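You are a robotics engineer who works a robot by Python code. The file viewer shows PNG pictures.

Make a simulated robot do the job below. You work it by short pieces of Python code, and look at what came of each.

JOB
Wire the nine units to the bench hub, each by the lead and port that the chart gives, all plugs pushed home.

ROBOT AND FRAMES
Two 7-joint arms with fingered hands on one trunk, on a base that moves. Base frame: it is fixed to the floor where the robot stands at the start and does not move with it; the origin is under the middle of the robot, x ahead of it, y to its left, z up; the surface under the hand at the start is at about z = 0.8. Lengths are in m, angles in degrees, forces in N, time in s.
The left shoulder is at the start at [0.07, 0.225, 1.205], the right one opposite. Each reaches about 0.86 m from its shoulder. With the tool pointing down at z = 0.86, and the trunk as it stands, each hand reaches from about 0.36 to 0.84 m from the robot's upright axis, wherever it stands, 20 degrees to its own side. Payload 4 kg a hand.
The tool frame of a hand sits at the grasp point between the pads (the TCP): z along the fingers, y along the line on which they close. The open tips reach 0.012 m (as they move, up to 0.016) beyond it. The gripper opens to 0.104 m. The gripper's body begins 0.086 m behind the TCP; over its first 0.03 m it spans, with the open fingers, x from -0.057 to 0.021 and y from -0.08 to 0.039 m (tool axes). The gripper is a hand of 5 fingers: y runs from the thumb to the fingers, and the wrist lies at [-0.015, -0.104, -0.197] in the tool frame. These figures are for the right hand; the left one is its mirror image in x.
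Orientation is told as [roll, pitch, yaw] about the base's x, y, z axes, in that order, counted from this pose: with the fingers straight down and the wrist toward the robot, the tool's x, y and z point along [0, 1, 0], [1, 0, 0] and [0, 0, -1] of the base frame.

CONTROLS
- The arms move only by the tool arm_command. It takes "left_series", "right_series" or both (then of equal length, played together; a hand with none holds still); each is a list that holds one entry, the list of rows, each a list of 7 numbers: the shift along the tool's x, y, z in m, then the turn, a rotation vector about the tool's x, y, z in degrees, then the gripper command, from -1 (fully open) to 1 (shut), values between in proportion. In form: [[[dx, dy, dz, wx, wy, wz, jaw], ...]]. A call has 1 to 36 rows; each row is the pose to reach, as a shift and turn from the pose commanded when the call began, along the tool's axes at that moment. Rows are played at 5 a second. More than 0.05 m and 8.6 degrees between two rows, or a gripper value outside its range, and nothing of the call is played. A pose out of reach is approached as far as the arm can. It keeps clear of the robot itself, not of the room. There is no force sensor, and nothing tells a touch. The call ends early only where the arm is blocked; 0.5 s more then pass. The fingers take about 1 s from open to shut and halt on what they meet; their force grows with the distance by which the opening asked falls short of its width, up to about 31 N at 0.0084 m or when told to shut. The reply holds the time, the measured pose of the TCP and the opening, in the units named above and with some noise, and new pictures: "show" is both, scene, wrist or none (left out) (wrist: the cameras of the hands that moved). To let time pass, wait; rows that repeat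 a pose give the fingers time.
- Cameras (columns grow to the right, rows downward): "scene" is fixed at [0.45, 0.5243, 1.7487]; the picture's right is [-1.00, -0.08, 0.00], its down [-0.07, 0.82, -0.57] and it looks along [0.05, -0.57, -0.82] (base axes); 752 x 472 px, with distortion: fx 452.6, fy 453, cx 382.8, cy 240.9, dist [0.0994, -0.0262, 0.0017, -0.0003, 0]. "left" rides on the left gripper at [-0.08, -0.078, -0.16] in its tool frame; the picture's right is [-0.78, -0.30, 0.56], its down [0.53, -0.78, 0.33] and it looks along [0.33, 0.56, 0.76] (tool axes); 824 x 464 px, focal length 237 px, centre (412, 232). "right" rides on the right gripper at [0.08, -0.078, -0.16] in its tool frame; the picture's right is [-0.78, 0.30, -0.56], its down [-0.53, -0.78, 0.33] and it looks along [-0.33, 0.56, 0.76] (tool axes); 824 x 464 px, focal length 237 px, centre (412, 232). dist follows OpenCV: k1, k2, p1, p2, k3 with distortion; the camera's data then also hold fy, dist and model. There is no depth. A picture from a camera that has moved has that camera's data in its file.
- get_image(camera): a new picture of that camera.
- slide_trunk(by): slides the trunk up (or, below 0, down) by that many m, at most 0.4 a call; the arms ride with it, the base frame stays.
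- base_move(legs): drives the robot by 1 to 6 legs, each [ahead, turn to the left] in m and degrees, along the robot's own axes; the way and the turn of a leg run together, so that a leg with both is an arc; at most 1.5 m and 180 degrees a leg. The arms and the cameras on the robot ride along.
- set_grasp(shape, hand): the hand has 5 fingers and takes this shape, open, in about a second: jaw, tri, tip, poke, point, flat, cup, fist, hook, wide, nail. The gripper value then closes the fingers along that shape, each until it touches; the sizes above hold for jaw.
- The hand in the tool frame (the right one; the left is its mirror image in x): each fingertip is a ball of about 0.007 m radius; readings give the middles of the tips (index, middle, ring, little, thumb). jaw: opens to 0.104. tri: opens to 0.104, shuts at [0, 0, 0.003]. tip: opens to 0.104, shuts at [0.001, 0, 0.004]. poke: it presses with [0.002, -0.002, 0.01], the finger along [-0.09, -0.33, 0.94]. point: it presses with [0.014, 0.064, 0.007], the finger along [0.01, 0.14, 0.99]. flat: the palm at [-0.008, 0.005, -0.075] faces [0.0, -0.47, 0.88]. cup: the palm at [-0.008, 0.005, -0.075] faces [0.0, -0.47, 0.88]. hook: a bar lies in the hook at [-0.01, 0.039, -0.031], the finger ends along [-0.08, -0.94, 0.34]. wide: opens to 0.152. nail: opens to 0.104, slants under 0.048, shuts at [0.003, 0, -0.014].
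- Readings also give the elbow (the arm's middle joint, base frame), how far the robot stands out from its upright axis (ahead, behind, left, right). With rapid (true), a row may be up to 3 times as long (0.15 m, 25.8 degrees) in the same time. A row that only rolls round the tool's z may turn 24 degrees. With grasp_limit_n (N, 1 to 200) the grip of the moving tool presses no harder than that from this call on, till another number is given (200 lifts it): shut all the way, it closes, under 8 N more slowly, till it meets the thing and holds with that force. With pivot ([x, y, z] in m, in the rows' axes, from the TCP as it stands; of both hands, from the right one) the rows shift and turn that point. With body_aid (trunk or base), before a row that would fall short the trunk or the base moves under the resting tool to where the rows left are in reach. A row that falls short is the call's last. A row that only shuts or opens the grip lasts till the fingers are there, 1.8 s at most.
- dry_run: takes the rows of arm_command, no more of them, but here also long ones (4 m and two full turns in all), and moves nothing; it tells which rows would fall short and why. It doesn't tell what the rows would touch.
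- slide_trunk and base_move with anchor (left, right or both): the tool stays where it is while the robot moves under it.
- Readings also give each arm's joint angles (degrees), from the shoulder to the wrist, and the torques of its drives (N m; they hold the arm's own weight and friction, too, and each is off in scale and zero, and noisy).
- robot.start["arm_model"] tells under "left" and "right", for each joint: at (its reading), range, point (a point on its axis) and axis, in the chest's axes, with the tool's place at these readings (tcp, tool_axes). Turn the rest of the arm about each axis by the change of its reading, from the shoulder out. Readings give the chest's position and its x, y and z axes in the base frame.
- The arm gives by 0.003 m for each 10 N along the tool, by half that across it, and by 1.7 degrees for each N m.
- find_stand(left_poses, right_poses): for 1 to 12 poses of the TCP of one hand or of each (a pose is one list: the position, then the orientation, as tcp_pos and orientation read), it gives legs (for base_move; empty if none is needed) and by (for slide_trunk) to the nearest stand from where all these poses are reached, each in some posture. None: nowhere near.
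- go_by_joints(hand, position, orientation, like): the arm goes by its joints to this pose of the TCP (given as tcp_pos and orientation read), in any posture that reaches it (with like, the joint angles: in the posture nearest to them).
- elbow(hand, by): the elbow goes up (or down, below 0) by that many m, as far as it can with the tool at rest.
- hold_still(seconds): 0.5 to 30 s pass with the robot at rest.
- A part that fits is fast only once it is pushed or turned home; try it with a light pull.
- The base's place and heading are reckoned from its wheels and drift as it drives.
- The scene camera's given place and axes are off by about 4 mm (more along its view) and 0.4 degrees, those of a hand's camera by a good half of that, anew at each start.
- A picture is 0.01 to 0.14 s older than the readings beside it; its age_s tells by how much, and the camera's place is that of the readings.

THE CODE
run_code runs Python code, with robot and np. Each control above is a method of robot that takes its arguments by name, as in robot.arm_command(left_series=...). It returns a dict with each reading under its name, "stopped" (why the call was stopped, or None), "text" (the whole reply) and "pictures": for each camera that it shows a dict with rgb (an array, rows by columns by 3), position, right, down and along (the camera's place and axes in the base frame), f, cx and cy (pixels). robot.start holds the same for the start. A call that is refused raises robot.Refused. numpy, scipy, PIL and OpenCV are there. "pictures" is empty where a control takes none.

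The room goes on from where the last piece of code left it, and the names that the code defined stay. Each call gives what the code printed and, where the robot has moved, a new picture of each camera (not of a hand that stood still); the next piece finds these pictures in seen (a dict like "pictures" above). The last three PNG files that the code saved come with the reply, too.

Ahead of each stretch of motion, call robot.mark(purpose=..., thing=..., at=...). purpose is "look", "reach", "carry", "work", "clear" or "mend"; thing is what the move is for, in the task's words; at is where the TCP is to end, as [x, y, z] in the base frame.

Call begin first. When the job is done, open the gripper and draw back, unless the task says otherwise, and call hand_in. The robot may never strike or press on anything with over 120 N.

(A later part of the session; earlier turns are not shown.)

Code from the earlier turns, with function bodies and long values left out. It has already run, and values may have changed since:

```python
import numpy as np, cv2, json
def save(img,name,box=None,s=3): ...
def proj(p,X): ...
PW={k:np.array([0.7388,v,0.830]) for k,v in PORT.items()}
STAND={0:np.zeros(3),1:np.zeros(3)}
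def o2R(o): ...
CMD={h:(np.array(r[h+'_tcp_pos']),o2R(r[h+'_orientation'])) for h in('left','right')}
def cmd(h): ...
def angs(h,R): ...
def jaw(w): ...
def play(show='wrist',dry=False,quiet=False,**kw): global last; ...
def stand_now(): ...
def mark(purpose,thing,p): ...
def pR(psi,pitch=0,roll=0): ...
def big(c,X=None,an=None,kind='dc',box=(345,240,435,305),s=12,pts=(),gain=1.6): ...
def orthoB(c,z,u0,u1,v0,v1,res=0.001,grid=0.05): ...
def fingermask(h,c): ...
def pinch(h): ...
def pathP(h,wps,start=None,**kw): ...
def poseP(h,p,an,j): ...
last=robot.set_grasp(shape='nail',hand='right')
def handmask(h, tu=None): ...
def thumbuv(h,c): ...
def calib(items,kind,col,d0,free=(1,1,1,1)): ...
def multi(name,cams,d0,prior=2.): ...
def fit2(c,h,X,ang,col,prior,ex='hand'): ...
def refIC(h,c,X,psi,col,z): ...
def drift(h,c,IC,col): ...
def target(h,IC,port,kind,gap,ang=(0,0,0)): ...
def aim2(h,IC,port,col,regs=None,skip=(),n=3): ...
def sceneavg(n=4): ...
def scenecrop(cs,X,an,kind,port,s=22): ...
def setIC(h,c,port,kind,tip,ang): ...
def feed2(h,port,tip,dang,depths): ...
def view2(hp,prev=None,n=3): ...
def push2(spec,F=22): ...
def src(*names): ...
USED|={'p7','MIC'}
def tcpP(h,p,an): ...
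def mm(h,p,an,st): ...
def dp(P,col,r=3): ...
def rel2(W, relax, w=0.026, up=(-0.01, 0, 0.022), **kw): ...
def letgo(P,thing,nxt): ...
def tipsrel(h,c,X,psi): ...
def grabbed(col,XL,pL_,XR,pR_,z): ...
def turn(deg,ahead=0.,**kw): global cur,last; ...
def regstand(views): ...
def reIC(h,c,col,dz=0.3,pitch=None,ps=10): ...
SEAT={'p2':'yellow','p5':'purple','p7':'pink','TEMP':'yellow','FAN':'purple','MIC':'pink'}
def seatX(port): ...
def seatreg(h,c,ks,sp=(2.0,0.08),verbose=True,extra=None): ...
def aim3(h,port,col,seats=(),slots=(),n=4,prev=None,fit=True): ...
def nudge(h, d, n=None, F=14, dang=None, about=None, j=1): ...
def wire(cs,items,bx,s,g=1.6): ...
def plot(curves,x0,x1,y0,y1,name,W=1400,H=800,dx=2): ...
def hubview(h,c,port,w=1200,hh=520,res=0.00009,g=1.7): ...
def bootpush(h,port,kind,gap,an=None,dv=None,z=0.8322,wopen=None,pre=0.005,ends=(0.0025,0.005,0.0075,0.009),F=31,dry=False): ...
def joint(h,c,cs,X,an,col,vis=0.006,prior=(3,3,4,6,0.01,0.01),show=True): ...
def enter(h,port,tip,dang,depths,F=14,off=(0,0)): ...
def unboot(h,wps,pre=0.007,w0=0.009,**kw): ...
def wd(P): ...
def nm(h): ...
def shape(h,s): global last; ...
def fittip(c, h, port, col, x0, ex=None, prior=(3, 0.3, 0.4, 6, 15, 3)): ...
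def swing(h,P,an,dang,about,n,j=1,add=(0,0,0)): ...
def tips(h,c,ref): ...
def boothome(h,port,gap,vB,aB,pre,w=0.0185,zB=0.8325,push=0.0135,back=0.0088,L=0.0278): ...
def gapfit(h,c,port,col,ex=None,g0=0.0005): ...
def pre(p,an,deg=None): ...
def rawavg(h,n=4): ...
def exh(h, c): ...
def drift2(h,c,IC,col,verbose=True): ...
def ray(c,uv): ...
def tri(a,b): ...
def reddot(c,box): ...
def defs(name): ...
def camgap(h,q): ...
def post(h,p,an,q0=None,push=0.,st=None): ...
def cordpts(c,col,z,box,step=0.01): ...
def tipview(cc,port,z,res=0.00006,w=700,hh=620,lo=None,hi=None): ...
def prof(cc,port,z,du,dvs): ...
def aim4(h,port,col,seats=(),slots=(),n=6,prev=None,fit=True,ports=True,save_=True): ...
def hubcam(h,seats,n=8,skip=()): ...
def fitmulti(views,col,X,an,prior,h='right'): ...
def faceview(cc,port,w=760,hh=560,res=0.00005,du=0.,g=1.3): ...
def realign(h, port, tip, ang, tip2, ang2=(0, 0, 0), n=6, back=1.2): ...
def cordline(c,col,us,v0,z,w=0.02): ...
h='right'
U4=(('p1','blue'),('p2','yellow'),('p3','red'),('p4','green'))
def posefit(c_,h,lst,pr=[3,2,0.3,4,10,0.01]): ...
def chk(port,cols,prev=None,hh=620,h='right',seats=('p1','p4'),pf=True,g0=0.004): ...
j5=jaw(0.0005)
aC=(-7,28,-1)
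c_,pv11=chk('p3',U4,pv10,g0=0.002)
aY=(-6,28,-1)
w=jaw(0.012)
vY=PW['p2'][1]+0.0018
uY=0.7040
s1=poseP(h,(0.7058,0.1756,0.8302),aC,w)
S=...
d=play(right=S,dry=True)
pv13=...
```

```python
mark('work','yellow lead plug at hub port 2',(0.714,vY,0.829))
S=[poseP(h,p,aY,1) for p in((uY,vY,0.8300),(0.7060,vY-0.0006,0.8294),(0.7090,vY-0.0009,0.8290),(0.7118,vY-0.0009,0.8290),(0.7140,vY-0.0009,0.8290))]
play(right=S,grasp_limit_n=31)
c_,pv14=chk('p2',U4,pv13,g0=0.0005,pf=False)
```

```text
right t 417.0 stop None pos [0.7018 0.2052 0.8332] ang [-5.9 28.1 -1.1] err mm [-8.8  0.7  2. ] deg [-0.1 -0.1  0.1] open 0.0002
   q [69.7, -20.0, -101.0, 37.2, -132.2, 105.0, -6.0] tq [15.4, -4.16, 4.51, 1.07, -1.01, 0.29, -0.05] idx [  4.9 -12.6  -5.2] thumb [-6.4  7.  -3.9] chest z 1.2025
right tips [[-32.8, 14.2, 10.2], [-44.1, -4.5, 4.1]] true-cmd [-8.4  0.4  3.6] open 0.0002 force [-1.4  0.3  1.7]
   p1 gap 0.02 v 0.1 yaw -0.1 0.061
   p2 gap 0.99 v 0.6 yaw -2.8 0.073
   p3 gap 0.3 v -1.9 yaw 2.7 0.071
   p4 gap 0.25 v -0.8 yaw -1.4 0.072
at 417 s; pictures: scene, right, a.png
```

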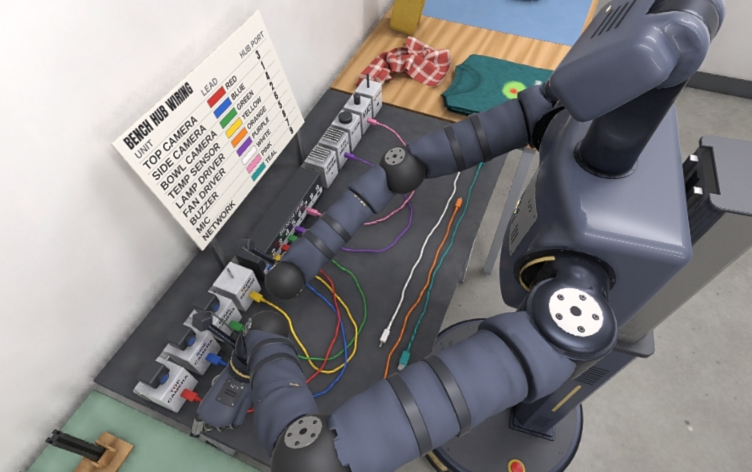

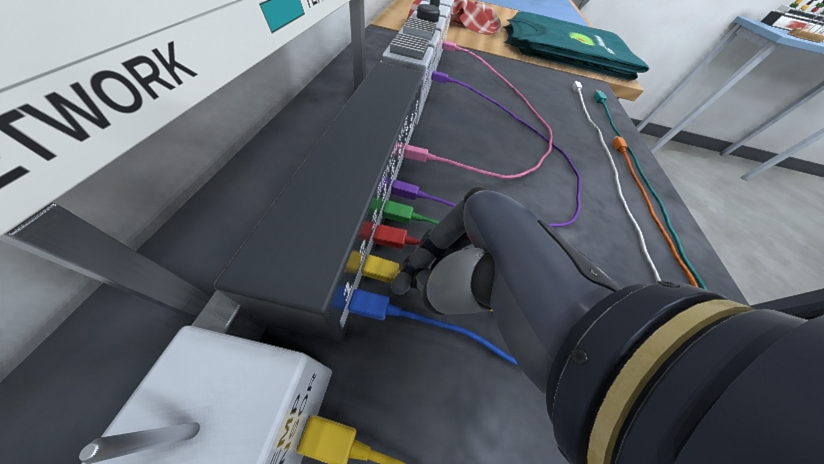

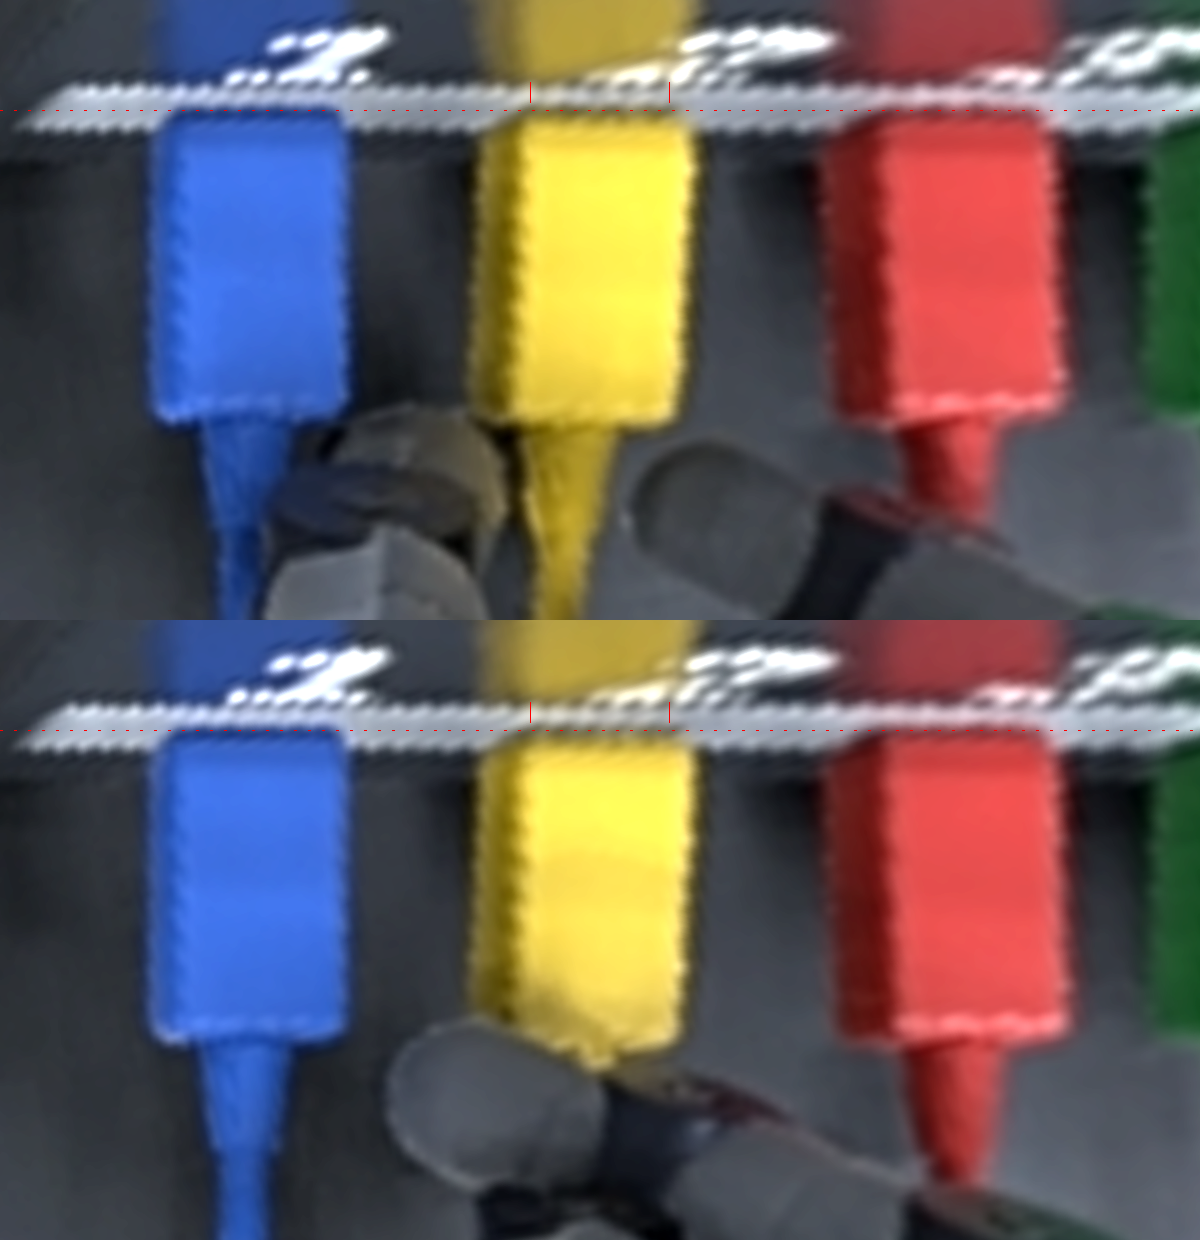

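```python
print(last['text'][:1800]); print([ (j['range']) for j in robot.start['arm_model']['right']['joints']] if 'joints' in robot.start['arm_model']['right'] else robot.start['arm_model']['right'])
im=big(c_,box=(325,225,465,335),s=9); save(im,'a.png',s=1)
```

```text
clock: 417.0
left_tcp_pos: [0.7999, 0.3168, 0.8644]
left_orientation: [-26.1, -1.8, 77.4]
left_opening: 0.0197
left_shape: nail
left_fingertips: [[-0.0022, 0.0168, -0.013], [0.0089, -0.0042, -0.0468], [0.0251, -0.0067, -0.0545], [0.0354, -0.0089, -0.0619], [-0.0039, -0.0181, -0.015]]
left_joint angles: [93.7, 45.9, -127.0, 95.9, -135.0, 77.8, -15.4]
left_joint torques: [16.29, -0.03, 8.15, 1.29, -0.75, 0.75, -0.07]
left_elbow: [0.5355, 0.4409, 1.2079]
right_tcp_pos: [0.7316, -0.029, 0.8332]
right_orientation: [28.1, -1.1, -114.3]
right_opening: 0.0002
right_shape: tip
right_fingertips: [[0.0049, -0.0126, -0.0052], [-0.0075, -0.002, -0.0523], [-0.0256, -0.0071, -0.059], [-0.0363, -0.0077, -0.066], [-0.0064, 0.007, -0.0039]]
right_joint angles: [69.7, -20.0, -101.0, 37.2, -132.2, 105.0, -6.0]
right_joint torques: [15.4, -4.16, 4.51, 1.07, -1.01, 0.29, -0.05]
right_elbow: [0.4756, -0.1006, 1.0935]
right hand out of reach, approached as far as the arm can: row 3 (row 3: the arm would meet the robot's body; short by 0.005 m and 0.0 degrees)
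right joints allow a turn about the tool's z of: [0.0, -130.0]
trunk travel left (down, up): [-0.697, 0.243]
robot x, y, heading: [0.1407, 0.0598, -10.8]
stands out: [0.609, 0.27, 0.532, 0.308]
chest position: [0.1432, 0.056, 1.2025]
chest axes: [[0.9825, -0.1861, 0.0], [0.1861, 0.9825, -0.0002], [0.0001, 0.0002, 1.0]]
{'at': [10.48, 109.89, -0.12, 127.77, -92.23, 57.23, -136.94], 'range': [[-66.0, 170.0], [-23.0, 147.0], [-147.0, 147.0], [2.0, 144.0], [-164.0, 164.0], [-115.0, 115.0], [-172.0, 172.0]], 'point': [[0.0698, -0.1549, 0.0001], [0.0698, -0.2249, 0.0001], [0.0637, -0.318, 0.0332], [0.0691, -0.5352, 0.1141], [0.161, -0.493, 0.1154], [0.3329, -0.3717, 0.1022], [0.366, -0.3716, 0.0583]], 'axis': [[0.0, -1.0, 0.0001], [-0.9833, 0.0, -0.182], [-0.0619, -0.9403, 0.3346], [-0.1691, 0.3402, 0.925], [0.8154, 0.5755, -0.0626], [-0.5466, 0.7299, -0.4104], [0.6016, 0.0014, -0.7988]], 'slides': [False, False, False, False, False, False, False], 'tcp': [0.4373, -0.3564, -0.0951], 'tool_axes': [[-0.0017, 1.0, 0.0005], [1.0, 0.0017, -0.0003], [-0.0003, 0.0005, -1.0]]}
at 417 s; pictures: a.png
```

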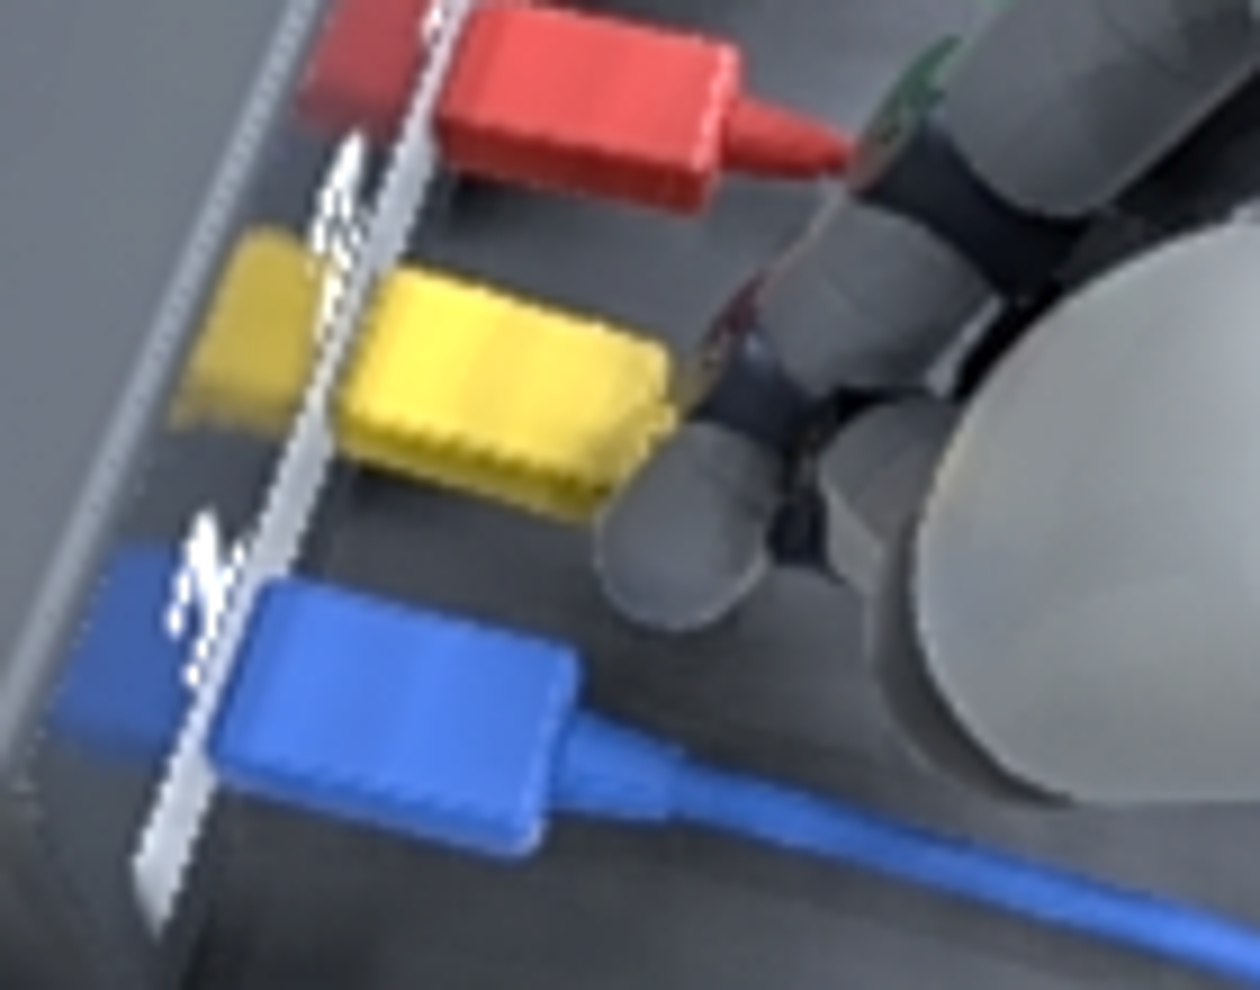

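```python
CMD[h]=(np.array(last['right_tcp_pos'])-[0,0,0.0008],o2R(last['right_orientation'])); print(pinch(h),angs(h,cmd(h)[1]))
aY=(1,28,-1); p0=pinch(h); a0=np.array(angs(h,cmd(h)[1])); vY=PW['p2'][1]+0.0014
S=[poseP(h,p0+[-0.001,0,0.004],a0+[2,0,0],jaw(0.004)),poseP(h,p0+[-0.002,0,0.005],a0+[4.5,0,0],w),poseP(h,(0.7030,vY,0.8340),aY,w),poseP(h,(0.7030,vY,0.8305),aY,w),poseP(h,(0.7030,vY,0.8283),aY,w)]
j2=jaw(0.002); P_=[poseP(h,p,aY,j2) for p in((0.7035,vY,0.8283),(0.7060,vY-0.0004,0.8286),(0.7090,vY-0.0007,0.8286),(0.7118,vY-0.0007,0.8286),(0.7140,vY-0.0007,0.8286))]
d=play(right=S+P_,dry=True)
def ok(d): return 'every row is in reach' in d['text']
if ok(d):
    mark('mend','yellow lead plug at hub port 2',S[-1][0]); play(right=S,grasp_limit_n=10)
    c_,pv15=chk('p2',U4,pv14,g0=0.0005,pf=False)
```

```text
[0.70520723 0.20478083 0.83025498] [-5.94769082 28.1        -1.1       ]
10 rows: every row is in reach
right fingertips at the last pose, as now bent (base frame): [[0.745, -0.022, 0.838], [0.709, -0.021, 0.874], [0.693, -0.011, 0.874], [0.681, -0.006, 0.874], [0.73, -0.038, 0.833]]
right t 418.6 stop None pos [0.6953 0.2019 0.8329] ang [ 1.1 27.7 -0.9] err mm [-4.3 -2.7  2.4] deg [0.1 0.3 0. ] open 0.0105
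   q [70.7, -14.5, -102.3, 49.4, -132.9, 104.9, -6.0] tq [17.68, -3.01, 6.74, 0.45, -2.85, -1.32, 0.18] idx [ 0.7 12.6  4.4] thumb [ -2.3 -11.3   2.1] chest z 1.2025
right tips [[-39.9, -14.2, -1.5], [-44.2, 9.6, -1.2]] true-cmd [-4.4 -3.   2.6] open 0.0105 force [-11.   -4.7   2.4]
   p1 gap 0.12 v 0.1 yaw 0.3 0.06
   p2 gap 2.52 v 6.8 yaw -18.0 0.073
   p3 gap 0.27 v -1.0 yaw 2.8 0.064
   p4 gap 0.4 v 0.0 yaw -1.1 0.069
at 419 s; pictures: scene, right, a.png
```

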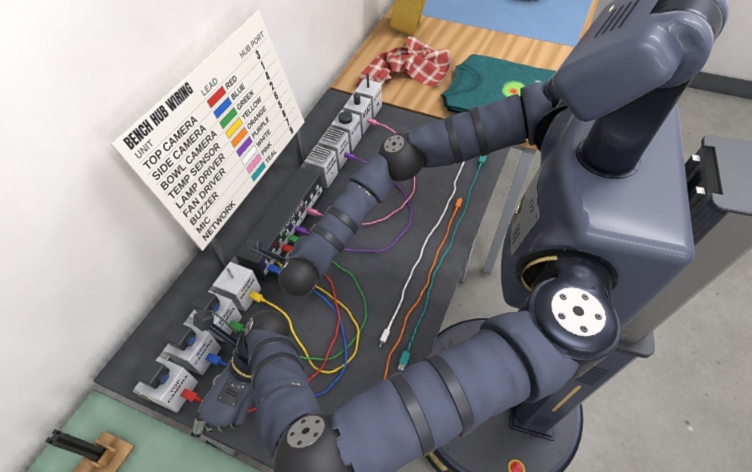

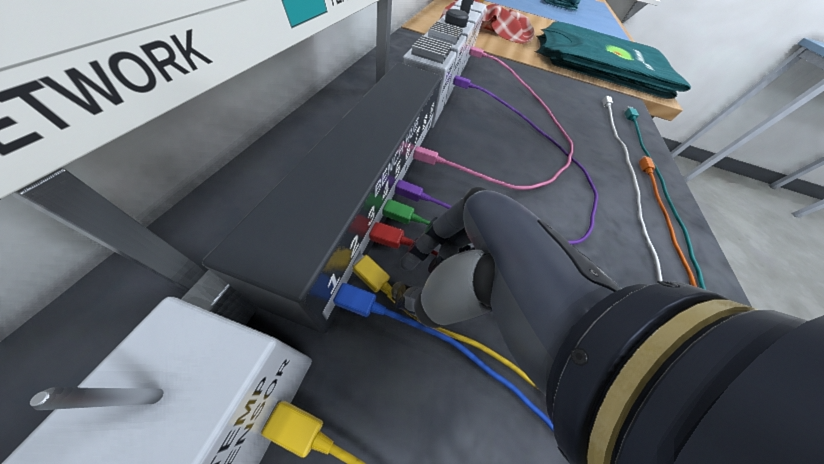

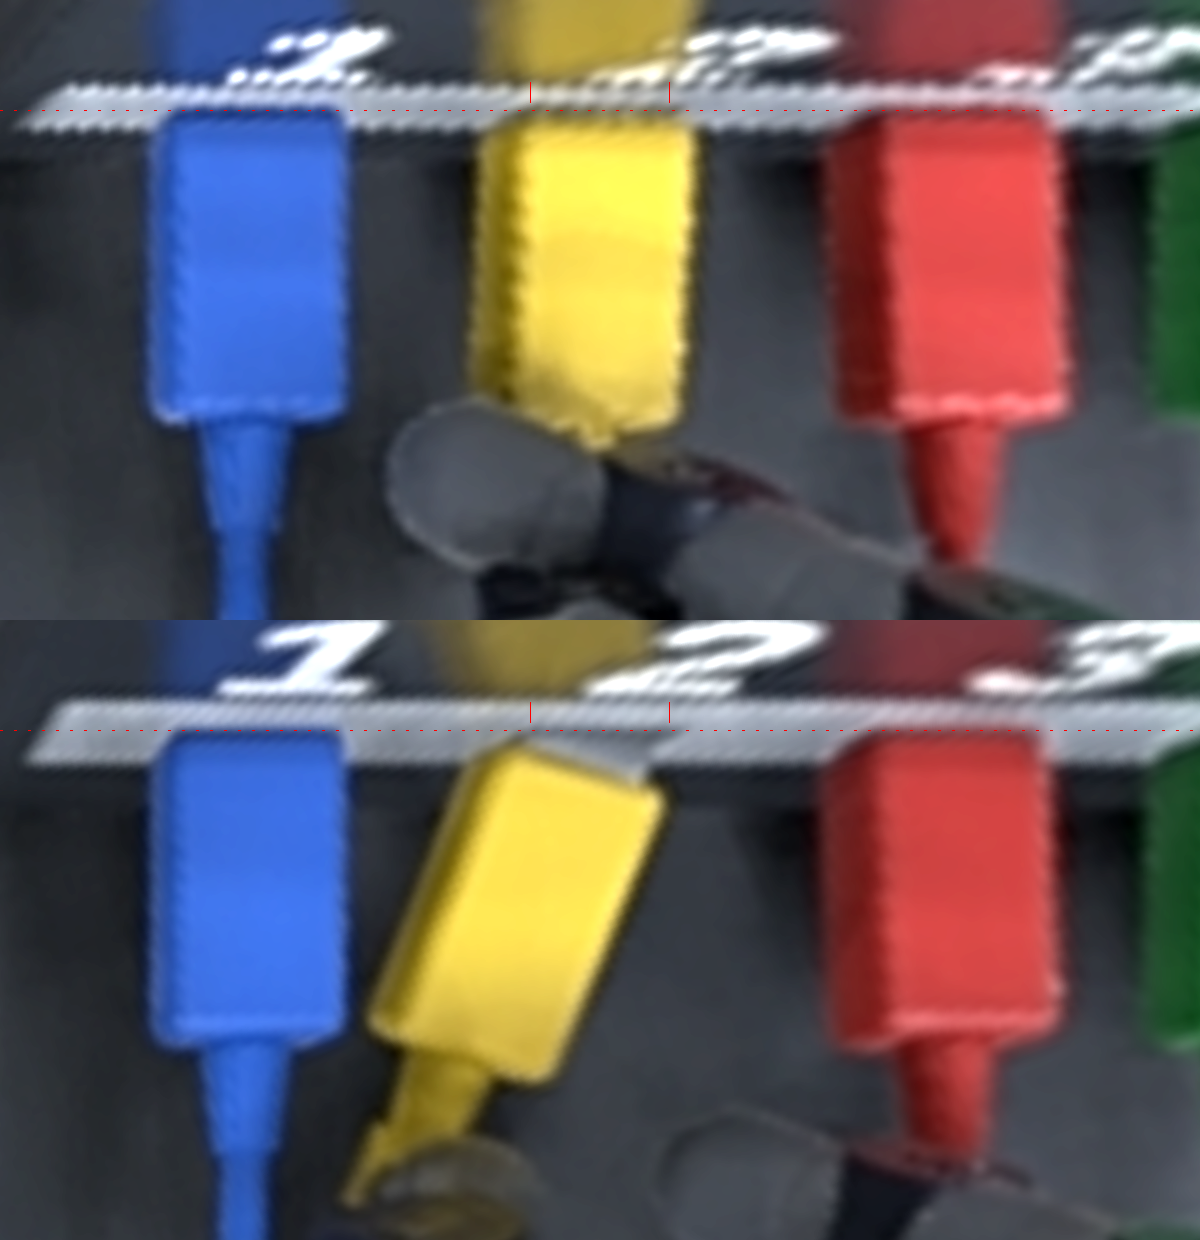

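```python
w5=jaw(0.005)
S=[poseP(h,(0.7000,vY-0.003,0.8300),aY,jaw(0.008)),poseP(h,(0.6970,vY-0.006,0.8315),aY,w5),poseP(h,(0.6960,vY-0.0075,0.8350),aY,w5),poseP(h,(0.6960,vY-0.0075,0.8410),aY,w5),poseP(h,(0.6965,vY-0.006,0.8465),aY,w5)]
d=play(right=S,dry=True)
if ok(d):
    play(right=S,grasp_limit_n=10); c_,pv16=chk('p2',U4,pv15,g0=0.002,pf=False)
```

```text
5 rows: every row is in reach
right fingertips at the last pose, as now bent (base frame): [[0.719, -0.046, 0.847], [0.693, -0.02, 0.887], [0.677, -0.011, 0.887], [0.665, -0.006, 0.888], [0.733, -0.012, 0.848]]
right t 421.1 stop None pos [0.6938 0.1995 0.8495] ang [ 1.1 27.9 -0.7] err mm [0.7 0.9 0.8] deg [0.3 0.1 0.1] open 0.005
   q [71.6, -12.1, -99.8, 55.0, -133.8, 108.2, -4.8] tq [16.14, -2.88, 6.54, 1.57, -0.81, 0.45, -0.03] idx [0.8 8.1 4.1] thumb [ 0.2 -8.9  3.3] chest z 1.202
right tips [[-41.7, -14.9, 12.9], [-42.9, 2.1, 13.1]] true-cmd [ 0.5 -2.2 -1.5] open 0.005 force [-0.2  0.3  0.6]
   p1 gap 0.38 v 0.3 yaw -7.2 0.183
   p2 gap 2.24 v 7.6 yaw 15.9 0.196
   p3 gap 0.09 v -1.6 yaw 2.8 0.062
   p4 gap 0.19 v -0.5 yaw -0.7 0.066
at 421 s; pictures: scene, right, a.png
```

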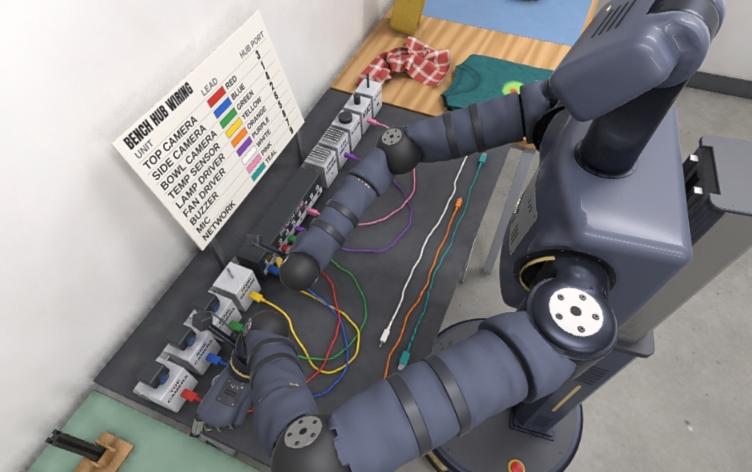

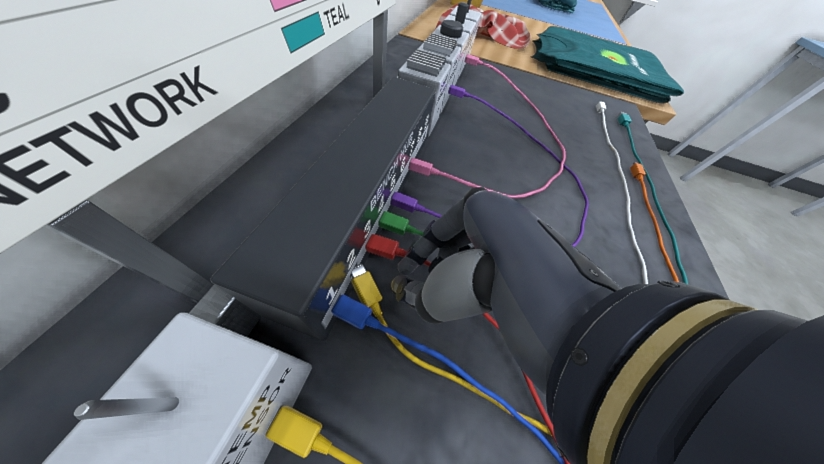

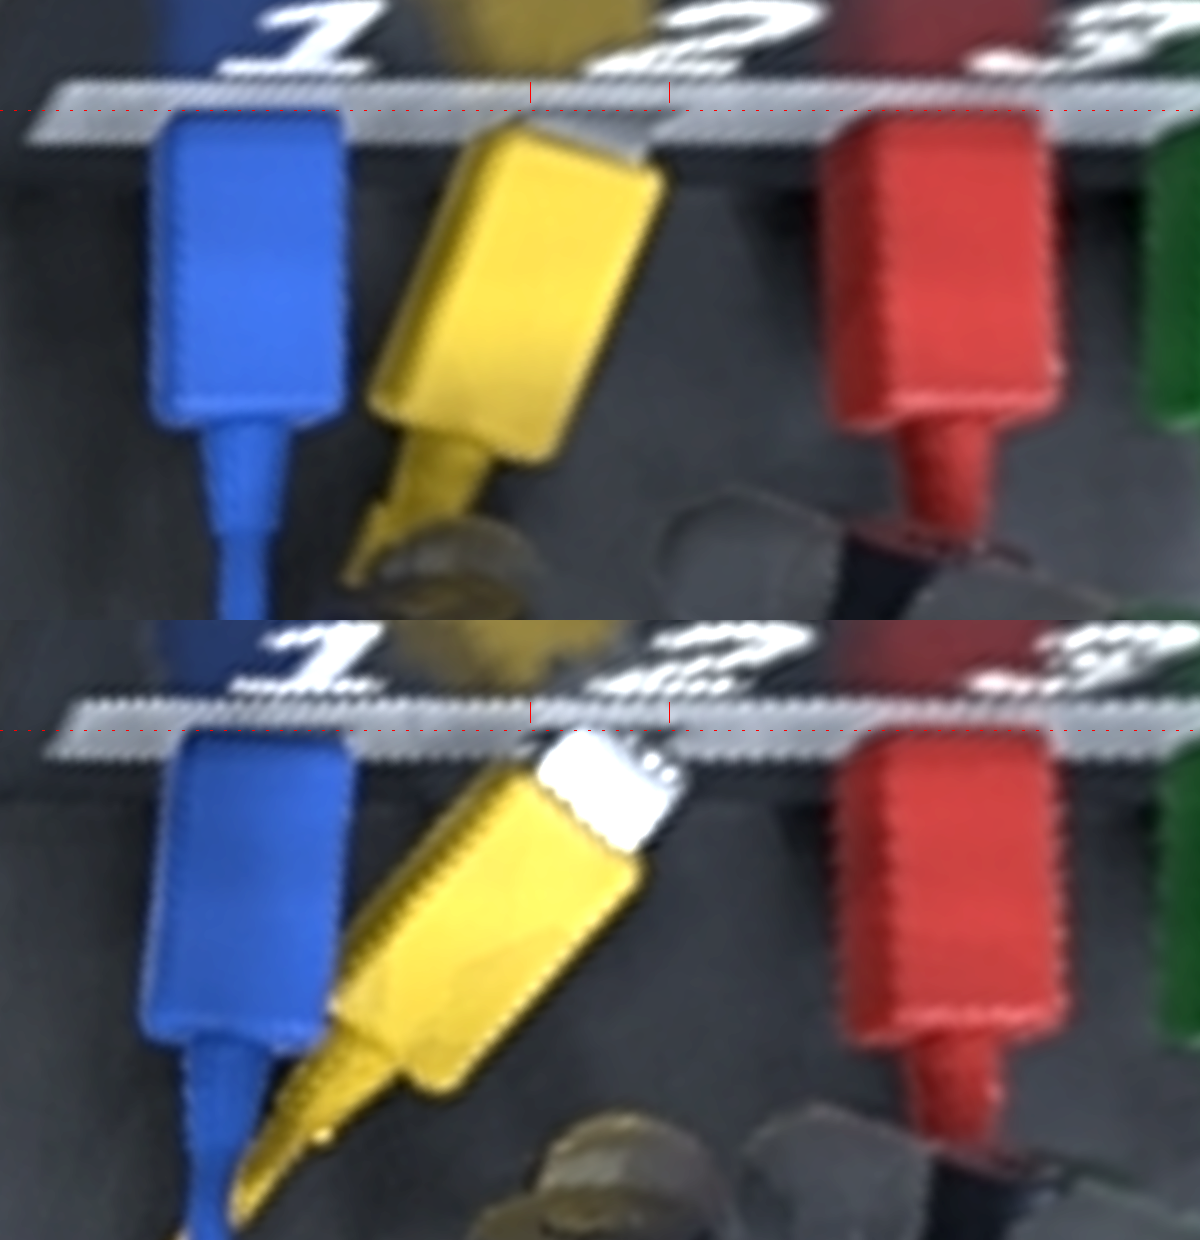

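```python
USED.discard('p2'); SEAT.pop('p2')
c_=hubcam('right',['p3','p4','p5'],n=10,skip=('p2',)); tips(h,c_,PW['p2']); exT=fingermask(h,c_)
save(big(c_,box=(310,235,450,375),s=8,gain=1.4),'a.png',s=1)
cs=sceneavg(30); p_=proj(cs,PW['p2'])[0]; print(p_)
save(np.clip(cs['rgb']*1.3,0,255).astype(np.uint8),'s.png',box=(int(p_[0])-50,int(p_[1])-50,int(p_[0])+120,int(p_[1])+140),s=6)
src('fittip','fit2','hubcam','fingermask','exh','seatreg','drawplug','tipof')
```

```text
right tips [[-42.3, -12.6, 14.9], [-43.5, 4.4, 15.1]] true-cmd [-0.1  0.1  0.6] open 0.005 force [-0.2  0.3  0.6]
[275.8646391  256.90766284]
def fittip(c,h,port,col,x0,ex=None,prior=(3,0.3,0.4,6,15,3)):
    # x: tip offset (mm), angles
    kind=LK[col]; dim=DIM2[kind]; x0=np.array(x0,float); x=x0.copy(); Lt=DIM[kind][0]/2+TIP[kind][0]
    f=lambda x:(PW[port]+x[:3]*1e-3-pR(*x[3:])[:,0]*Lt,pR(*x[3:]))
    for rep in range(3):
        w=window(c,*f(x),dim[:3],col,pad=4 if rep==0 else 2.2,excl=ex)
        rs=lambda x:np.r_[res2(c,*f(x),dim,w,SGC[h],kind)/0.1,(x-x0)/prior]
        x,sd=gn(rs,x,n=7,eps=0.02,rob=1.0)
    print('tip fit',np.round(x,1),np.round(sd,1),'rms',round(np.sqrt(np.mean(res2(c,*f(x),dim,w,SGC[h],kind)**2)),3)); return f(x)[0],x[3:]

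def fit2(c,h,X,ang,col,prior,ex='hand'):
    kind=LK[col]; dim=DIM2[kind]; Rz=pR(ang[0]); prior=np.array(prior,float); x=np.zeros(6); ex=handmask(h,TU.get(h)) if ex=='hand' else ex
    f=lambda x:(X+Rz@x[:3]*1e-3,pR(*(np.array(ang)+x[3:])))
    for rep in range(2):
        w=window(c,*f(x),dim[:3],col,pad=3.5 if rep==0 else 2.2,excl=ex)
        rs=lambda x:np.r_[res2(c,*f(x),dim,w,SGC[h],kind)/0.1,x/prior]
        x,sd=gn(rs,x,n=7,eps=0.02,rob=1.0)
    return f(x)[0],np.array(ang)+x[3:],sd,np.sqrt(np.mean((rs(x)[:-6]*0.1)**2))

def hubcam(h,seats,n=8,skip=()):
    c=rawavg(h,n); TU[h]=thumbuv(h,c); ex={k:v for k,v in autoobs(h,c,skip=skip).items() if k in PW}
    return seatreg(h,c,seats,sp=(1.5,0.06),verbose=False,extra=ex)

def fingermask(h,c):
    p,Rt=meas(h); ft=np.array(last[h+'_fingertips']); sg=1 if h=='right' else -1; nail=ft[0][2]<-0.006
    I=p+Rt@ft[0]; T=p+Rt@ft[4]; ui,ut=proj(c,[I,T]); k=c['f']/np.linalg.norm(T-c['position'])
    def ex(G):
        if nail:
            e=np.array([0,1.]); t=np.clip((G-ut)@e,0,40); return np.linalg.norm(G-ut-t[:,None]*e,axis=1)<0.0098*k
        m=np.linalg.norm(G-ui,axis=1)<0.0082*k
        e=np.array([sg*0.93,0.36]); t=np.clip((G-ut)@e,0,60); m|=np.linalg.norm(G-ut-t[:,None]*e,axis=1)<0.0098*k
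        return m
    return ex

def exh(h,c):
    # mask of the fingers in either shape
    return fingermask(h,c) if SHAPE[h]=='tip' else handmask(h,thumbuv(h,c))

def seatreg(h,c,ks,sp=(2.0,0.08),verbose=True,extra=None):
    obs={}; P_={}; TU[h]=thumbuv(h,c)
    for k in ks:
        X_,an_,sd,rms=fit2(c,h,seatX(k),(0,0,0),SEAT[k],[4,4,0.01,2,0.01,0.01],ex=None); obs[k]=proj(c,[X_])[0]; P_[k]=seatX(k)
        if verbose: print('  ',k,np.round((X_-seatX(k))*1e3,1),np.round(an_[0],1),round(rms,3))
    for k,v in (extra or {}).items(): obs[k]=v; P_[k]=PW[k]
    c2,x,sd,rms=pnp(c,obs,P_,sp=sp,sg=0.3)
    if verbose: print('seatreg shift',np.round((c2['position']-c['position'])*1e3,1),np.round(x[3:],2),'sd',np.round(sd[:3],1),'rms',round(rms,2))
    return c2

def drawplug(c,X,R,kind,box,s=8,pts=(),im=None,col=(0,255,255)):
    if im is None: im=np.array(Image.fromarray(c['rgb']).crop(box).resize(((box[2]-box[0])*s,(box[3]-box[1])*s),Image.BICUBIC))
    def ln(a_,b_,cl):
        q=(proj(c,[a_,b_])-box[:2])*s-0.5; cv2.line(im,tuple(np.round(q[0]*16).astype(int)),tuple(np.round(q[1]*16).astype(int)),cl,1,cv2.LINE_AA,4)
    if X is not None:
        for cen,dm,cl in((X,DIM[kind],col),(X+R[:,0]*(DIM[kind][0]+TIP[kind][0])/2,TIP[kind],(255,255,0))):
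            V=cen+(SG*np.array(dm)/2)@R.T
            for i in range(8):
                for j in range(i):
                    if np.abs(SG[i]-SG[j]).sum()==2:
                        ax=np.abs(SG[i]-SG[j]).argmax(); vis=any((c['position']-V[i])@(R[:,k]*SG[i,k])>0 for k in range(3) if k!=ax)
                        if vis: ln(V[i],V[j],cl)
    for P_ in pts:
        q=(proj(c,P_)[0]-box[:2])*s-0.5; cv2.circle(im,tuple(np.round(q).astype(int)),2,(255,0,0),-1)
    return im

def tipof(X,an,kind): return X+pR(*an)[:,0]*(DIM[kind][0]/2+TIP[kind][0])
at 421 s; pictures: a.png, s.png
```

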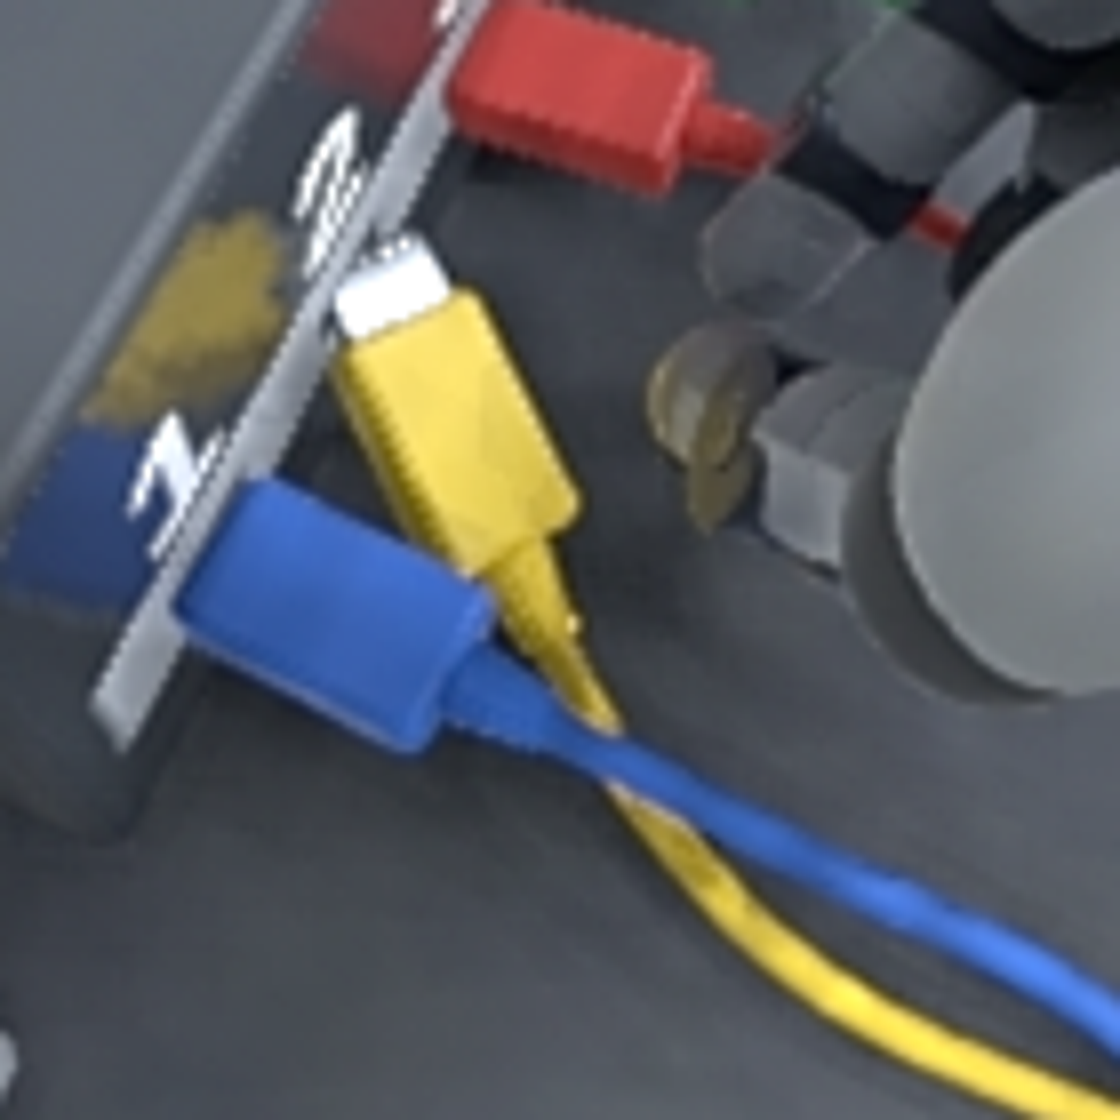

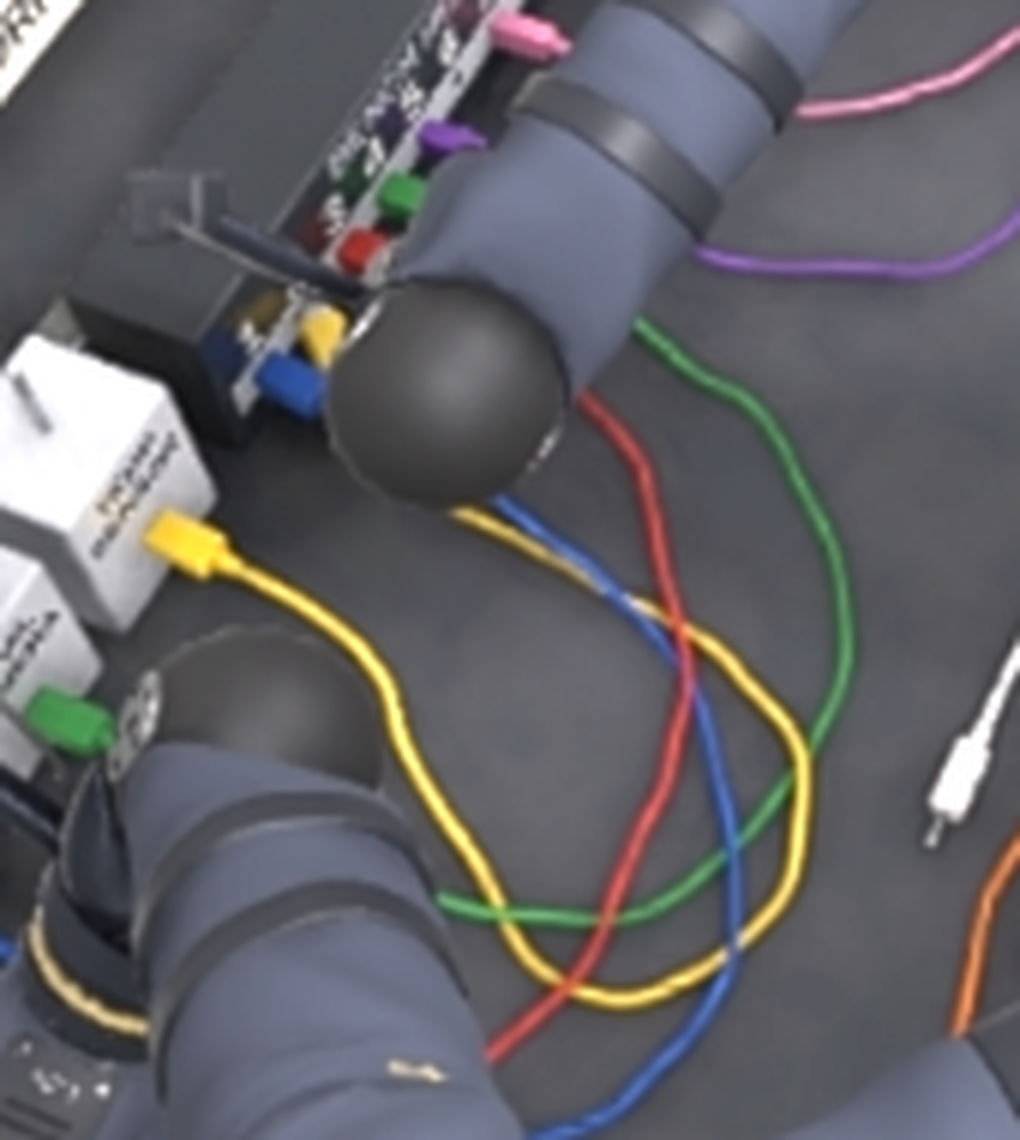

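```python
bb=(320,245,420,345)
bl=lambda G:(np.linalg.norm(G-np.array([374,313.]),axis=1)<9)|(np.linalg.norm(G-np.array([362,306.]),axis=1)<9)
exY=lambda G:exT(G)|bl(G)
res_=[]
for x0 in((-3,-1,0,-35,25,0),(-3,-1,0,-30,30,-10),(-3,-1,0,-35,20,10)):
    Xy,ay=fittip(c_,h,'p2','yellow',x0,ex=exY,prior=(3,3,0.7,10,15,15)); res_.append((Xy,ay)); print('  centre',np.round((Xy-PW['p2'])*1e3,1),'boot end',np.round((Xy-pR(*ay)[:,0]*0.024-PW['p2'])*1e3,1))
Xy,ay=res_[0]
p_=proj(cs,PW['p2'])[0].astype(int); bs=(p_[0]-16,p_[1]-14,p_[0]+24,p_[1]+26)
save(np.hstack([big(c_,Xy,ay,'usb',box=bb,s=8,gain=1.3),big(cs,Xy,ay,'usb',box=bs,s=20,gain=1.2)]),'a.png',s=1)
```

```text
tip fit [ -0.5  -2.    4.3 -38.1  23.5  10.4] [0.2 0.3 0.8 0.3 1.1 0.9] rms 0.046
  centre [-17.1  11.   -4.9] boot end [-34.4  24.6 -14.5]
tip fit [ -0.4  -3.8   0.5 -37.4  28.3 -16.3] [0.1 0.2 0.6 0.4 1.4 1. ] rms 0.068
  centre [-16.5   8.5 -10.4] boot end [-33.3  21.4 -21.7]
tip fit [ -0.5  -2.    4.3 -38.1  23.4  10.4] [0.2 0.3 0.8 0.3 1.1 0.9] rms 0.046
  centre [-17.1  11.   -4.9] boot end [-34.4  24.6 -14.4]
at 421 s; pictures: a.png
```

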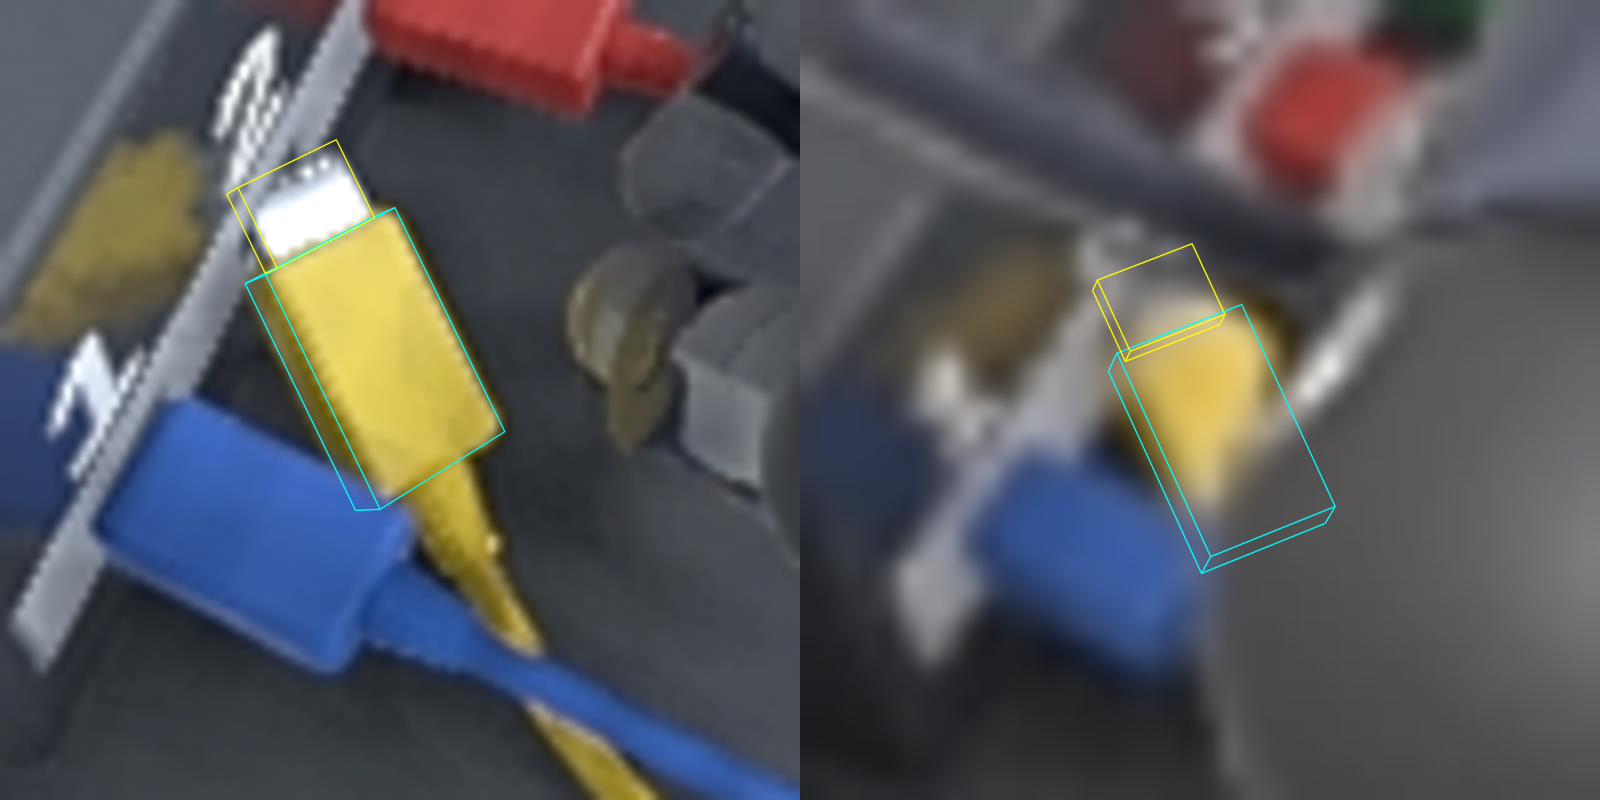

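```python
cY=c_; csY=cs
a_=orthoB(c_,0.8035,0.50,0.76,0.12,0.38,res=0.0004); b_=orthoB(cs,0.8035,0.50,0.76,0.12,0.38,res=0.0004)
save(np.clip(np.hstack([a_,b_])*1.25,0,255).astype(np.uint8),'a.png',s=1.1)
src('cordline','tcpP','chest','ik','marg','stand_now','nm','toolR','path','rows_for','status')
print(stand_now(), STAND)
```

```text
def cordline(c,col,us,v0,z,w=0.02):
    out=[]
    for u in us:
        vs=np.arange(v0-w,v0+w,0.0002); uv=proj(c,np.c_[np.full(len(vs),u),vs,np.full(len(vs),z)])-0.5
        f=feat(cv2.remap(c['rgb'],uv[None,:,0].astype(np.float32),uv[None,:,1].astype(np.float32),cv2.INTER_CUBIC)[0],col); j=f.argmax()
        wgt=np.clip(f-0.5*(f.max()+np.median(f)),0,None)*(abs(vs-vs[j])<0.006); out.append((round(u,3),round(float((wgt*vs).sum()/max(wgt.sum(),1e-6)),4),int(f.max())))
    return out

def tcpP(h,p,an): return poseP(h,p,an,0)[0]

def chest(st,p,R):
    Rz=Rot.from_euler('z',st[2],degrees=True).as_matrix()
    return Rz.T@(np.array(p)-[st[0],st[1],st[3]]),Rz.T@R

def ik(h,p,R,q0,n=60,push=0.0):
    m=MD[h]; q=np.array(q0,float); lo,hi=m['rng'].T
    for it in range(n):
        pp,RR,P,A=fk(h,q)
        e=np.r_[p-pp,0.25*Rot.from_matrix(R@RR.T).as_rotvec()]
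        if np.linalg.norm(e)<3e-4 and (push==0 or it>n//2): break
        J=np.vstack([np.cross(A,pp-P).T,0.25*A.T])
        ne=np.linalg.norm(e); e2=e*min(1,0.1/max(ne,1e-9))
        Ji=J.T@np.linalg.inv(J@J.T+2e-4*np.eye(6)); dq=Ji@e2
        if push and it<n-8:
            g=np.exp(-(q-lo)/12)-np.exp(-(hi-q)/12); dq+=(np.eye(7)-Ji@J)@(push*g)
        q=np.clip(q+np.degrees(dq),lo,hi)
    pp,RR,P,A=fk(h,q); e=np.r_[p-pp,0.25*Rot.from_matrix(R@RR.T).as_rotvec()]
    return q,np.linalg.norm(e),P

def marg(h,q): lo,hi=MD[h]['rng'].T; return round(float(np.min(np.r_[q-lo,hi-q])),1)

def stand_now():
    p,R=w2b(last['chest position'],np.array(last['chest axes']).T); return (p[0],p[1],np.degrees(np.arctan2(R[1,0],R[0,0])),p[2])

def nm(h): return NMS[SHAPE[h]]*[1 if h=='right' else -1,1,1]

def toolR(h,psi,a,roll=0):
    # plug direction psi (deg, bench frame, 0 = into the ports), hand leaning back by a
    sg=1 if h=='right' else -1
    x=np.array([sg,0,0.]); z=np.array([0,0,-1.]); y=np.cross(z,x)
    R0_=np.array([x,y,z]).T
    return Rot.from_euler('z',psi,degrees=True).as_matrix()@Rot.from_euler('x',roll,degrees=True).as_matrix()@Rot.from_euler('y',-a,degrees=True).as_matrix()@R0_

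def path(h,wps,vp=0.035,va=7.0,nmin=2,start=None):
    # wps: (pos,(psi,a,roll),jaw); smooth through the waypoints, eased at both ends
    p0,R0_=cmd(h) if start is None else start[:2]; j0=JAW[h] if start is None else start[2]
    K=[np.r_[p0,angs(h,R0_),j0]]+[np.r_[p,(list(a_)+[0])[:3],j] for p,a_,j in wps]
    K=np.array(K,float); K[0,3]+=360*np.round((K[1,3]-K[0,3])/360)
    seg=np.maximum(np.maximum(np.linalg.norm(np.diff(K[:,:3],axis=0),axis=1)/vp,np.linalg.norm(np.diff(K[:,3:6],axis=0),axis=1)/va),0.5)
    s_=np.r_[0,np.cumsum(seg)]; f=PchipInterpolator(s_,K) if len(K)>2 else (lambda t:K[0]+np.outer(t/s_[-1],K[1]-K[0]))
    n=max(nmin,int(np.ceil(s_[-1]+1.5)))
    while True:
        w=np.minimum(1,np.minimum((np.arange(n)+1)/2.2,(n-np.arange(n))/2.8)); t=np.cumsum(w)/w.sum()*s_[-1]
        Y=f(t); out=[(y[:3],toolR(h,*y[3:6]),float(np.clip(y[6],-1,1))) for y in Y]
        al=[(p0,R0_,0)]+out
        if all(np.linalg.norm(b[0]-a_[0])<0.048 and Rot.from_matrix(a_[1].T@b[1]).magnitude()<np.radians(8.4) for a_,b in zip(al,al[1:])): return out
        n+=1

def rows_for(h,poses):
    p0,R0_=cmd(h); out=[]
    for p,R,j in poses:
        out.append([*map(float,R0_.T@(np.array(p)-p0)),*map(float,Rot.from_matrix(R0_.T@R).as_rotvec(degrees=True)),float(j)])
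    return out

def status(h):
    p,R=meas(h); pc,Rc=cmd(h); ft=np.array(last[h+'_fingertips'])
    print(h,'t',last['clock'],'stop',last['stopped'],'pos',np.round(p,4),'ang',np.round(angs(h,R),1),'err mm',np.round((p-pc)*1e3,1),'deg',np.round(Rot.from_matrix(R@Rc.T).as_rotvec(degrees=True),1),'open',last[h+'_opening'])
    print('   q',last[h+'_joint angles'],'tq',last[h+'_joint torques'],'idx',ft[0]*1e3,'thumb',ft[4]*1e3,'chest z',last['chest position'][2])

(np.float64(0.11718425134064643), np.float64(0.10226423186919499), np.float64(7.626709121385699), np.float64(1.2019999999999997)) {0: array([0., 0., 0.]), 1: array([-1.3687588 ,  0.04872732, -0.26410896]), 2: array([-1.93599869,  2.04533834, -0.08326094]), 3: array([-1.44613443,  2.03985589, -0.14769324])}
at 421 s; pictures: a.png
```

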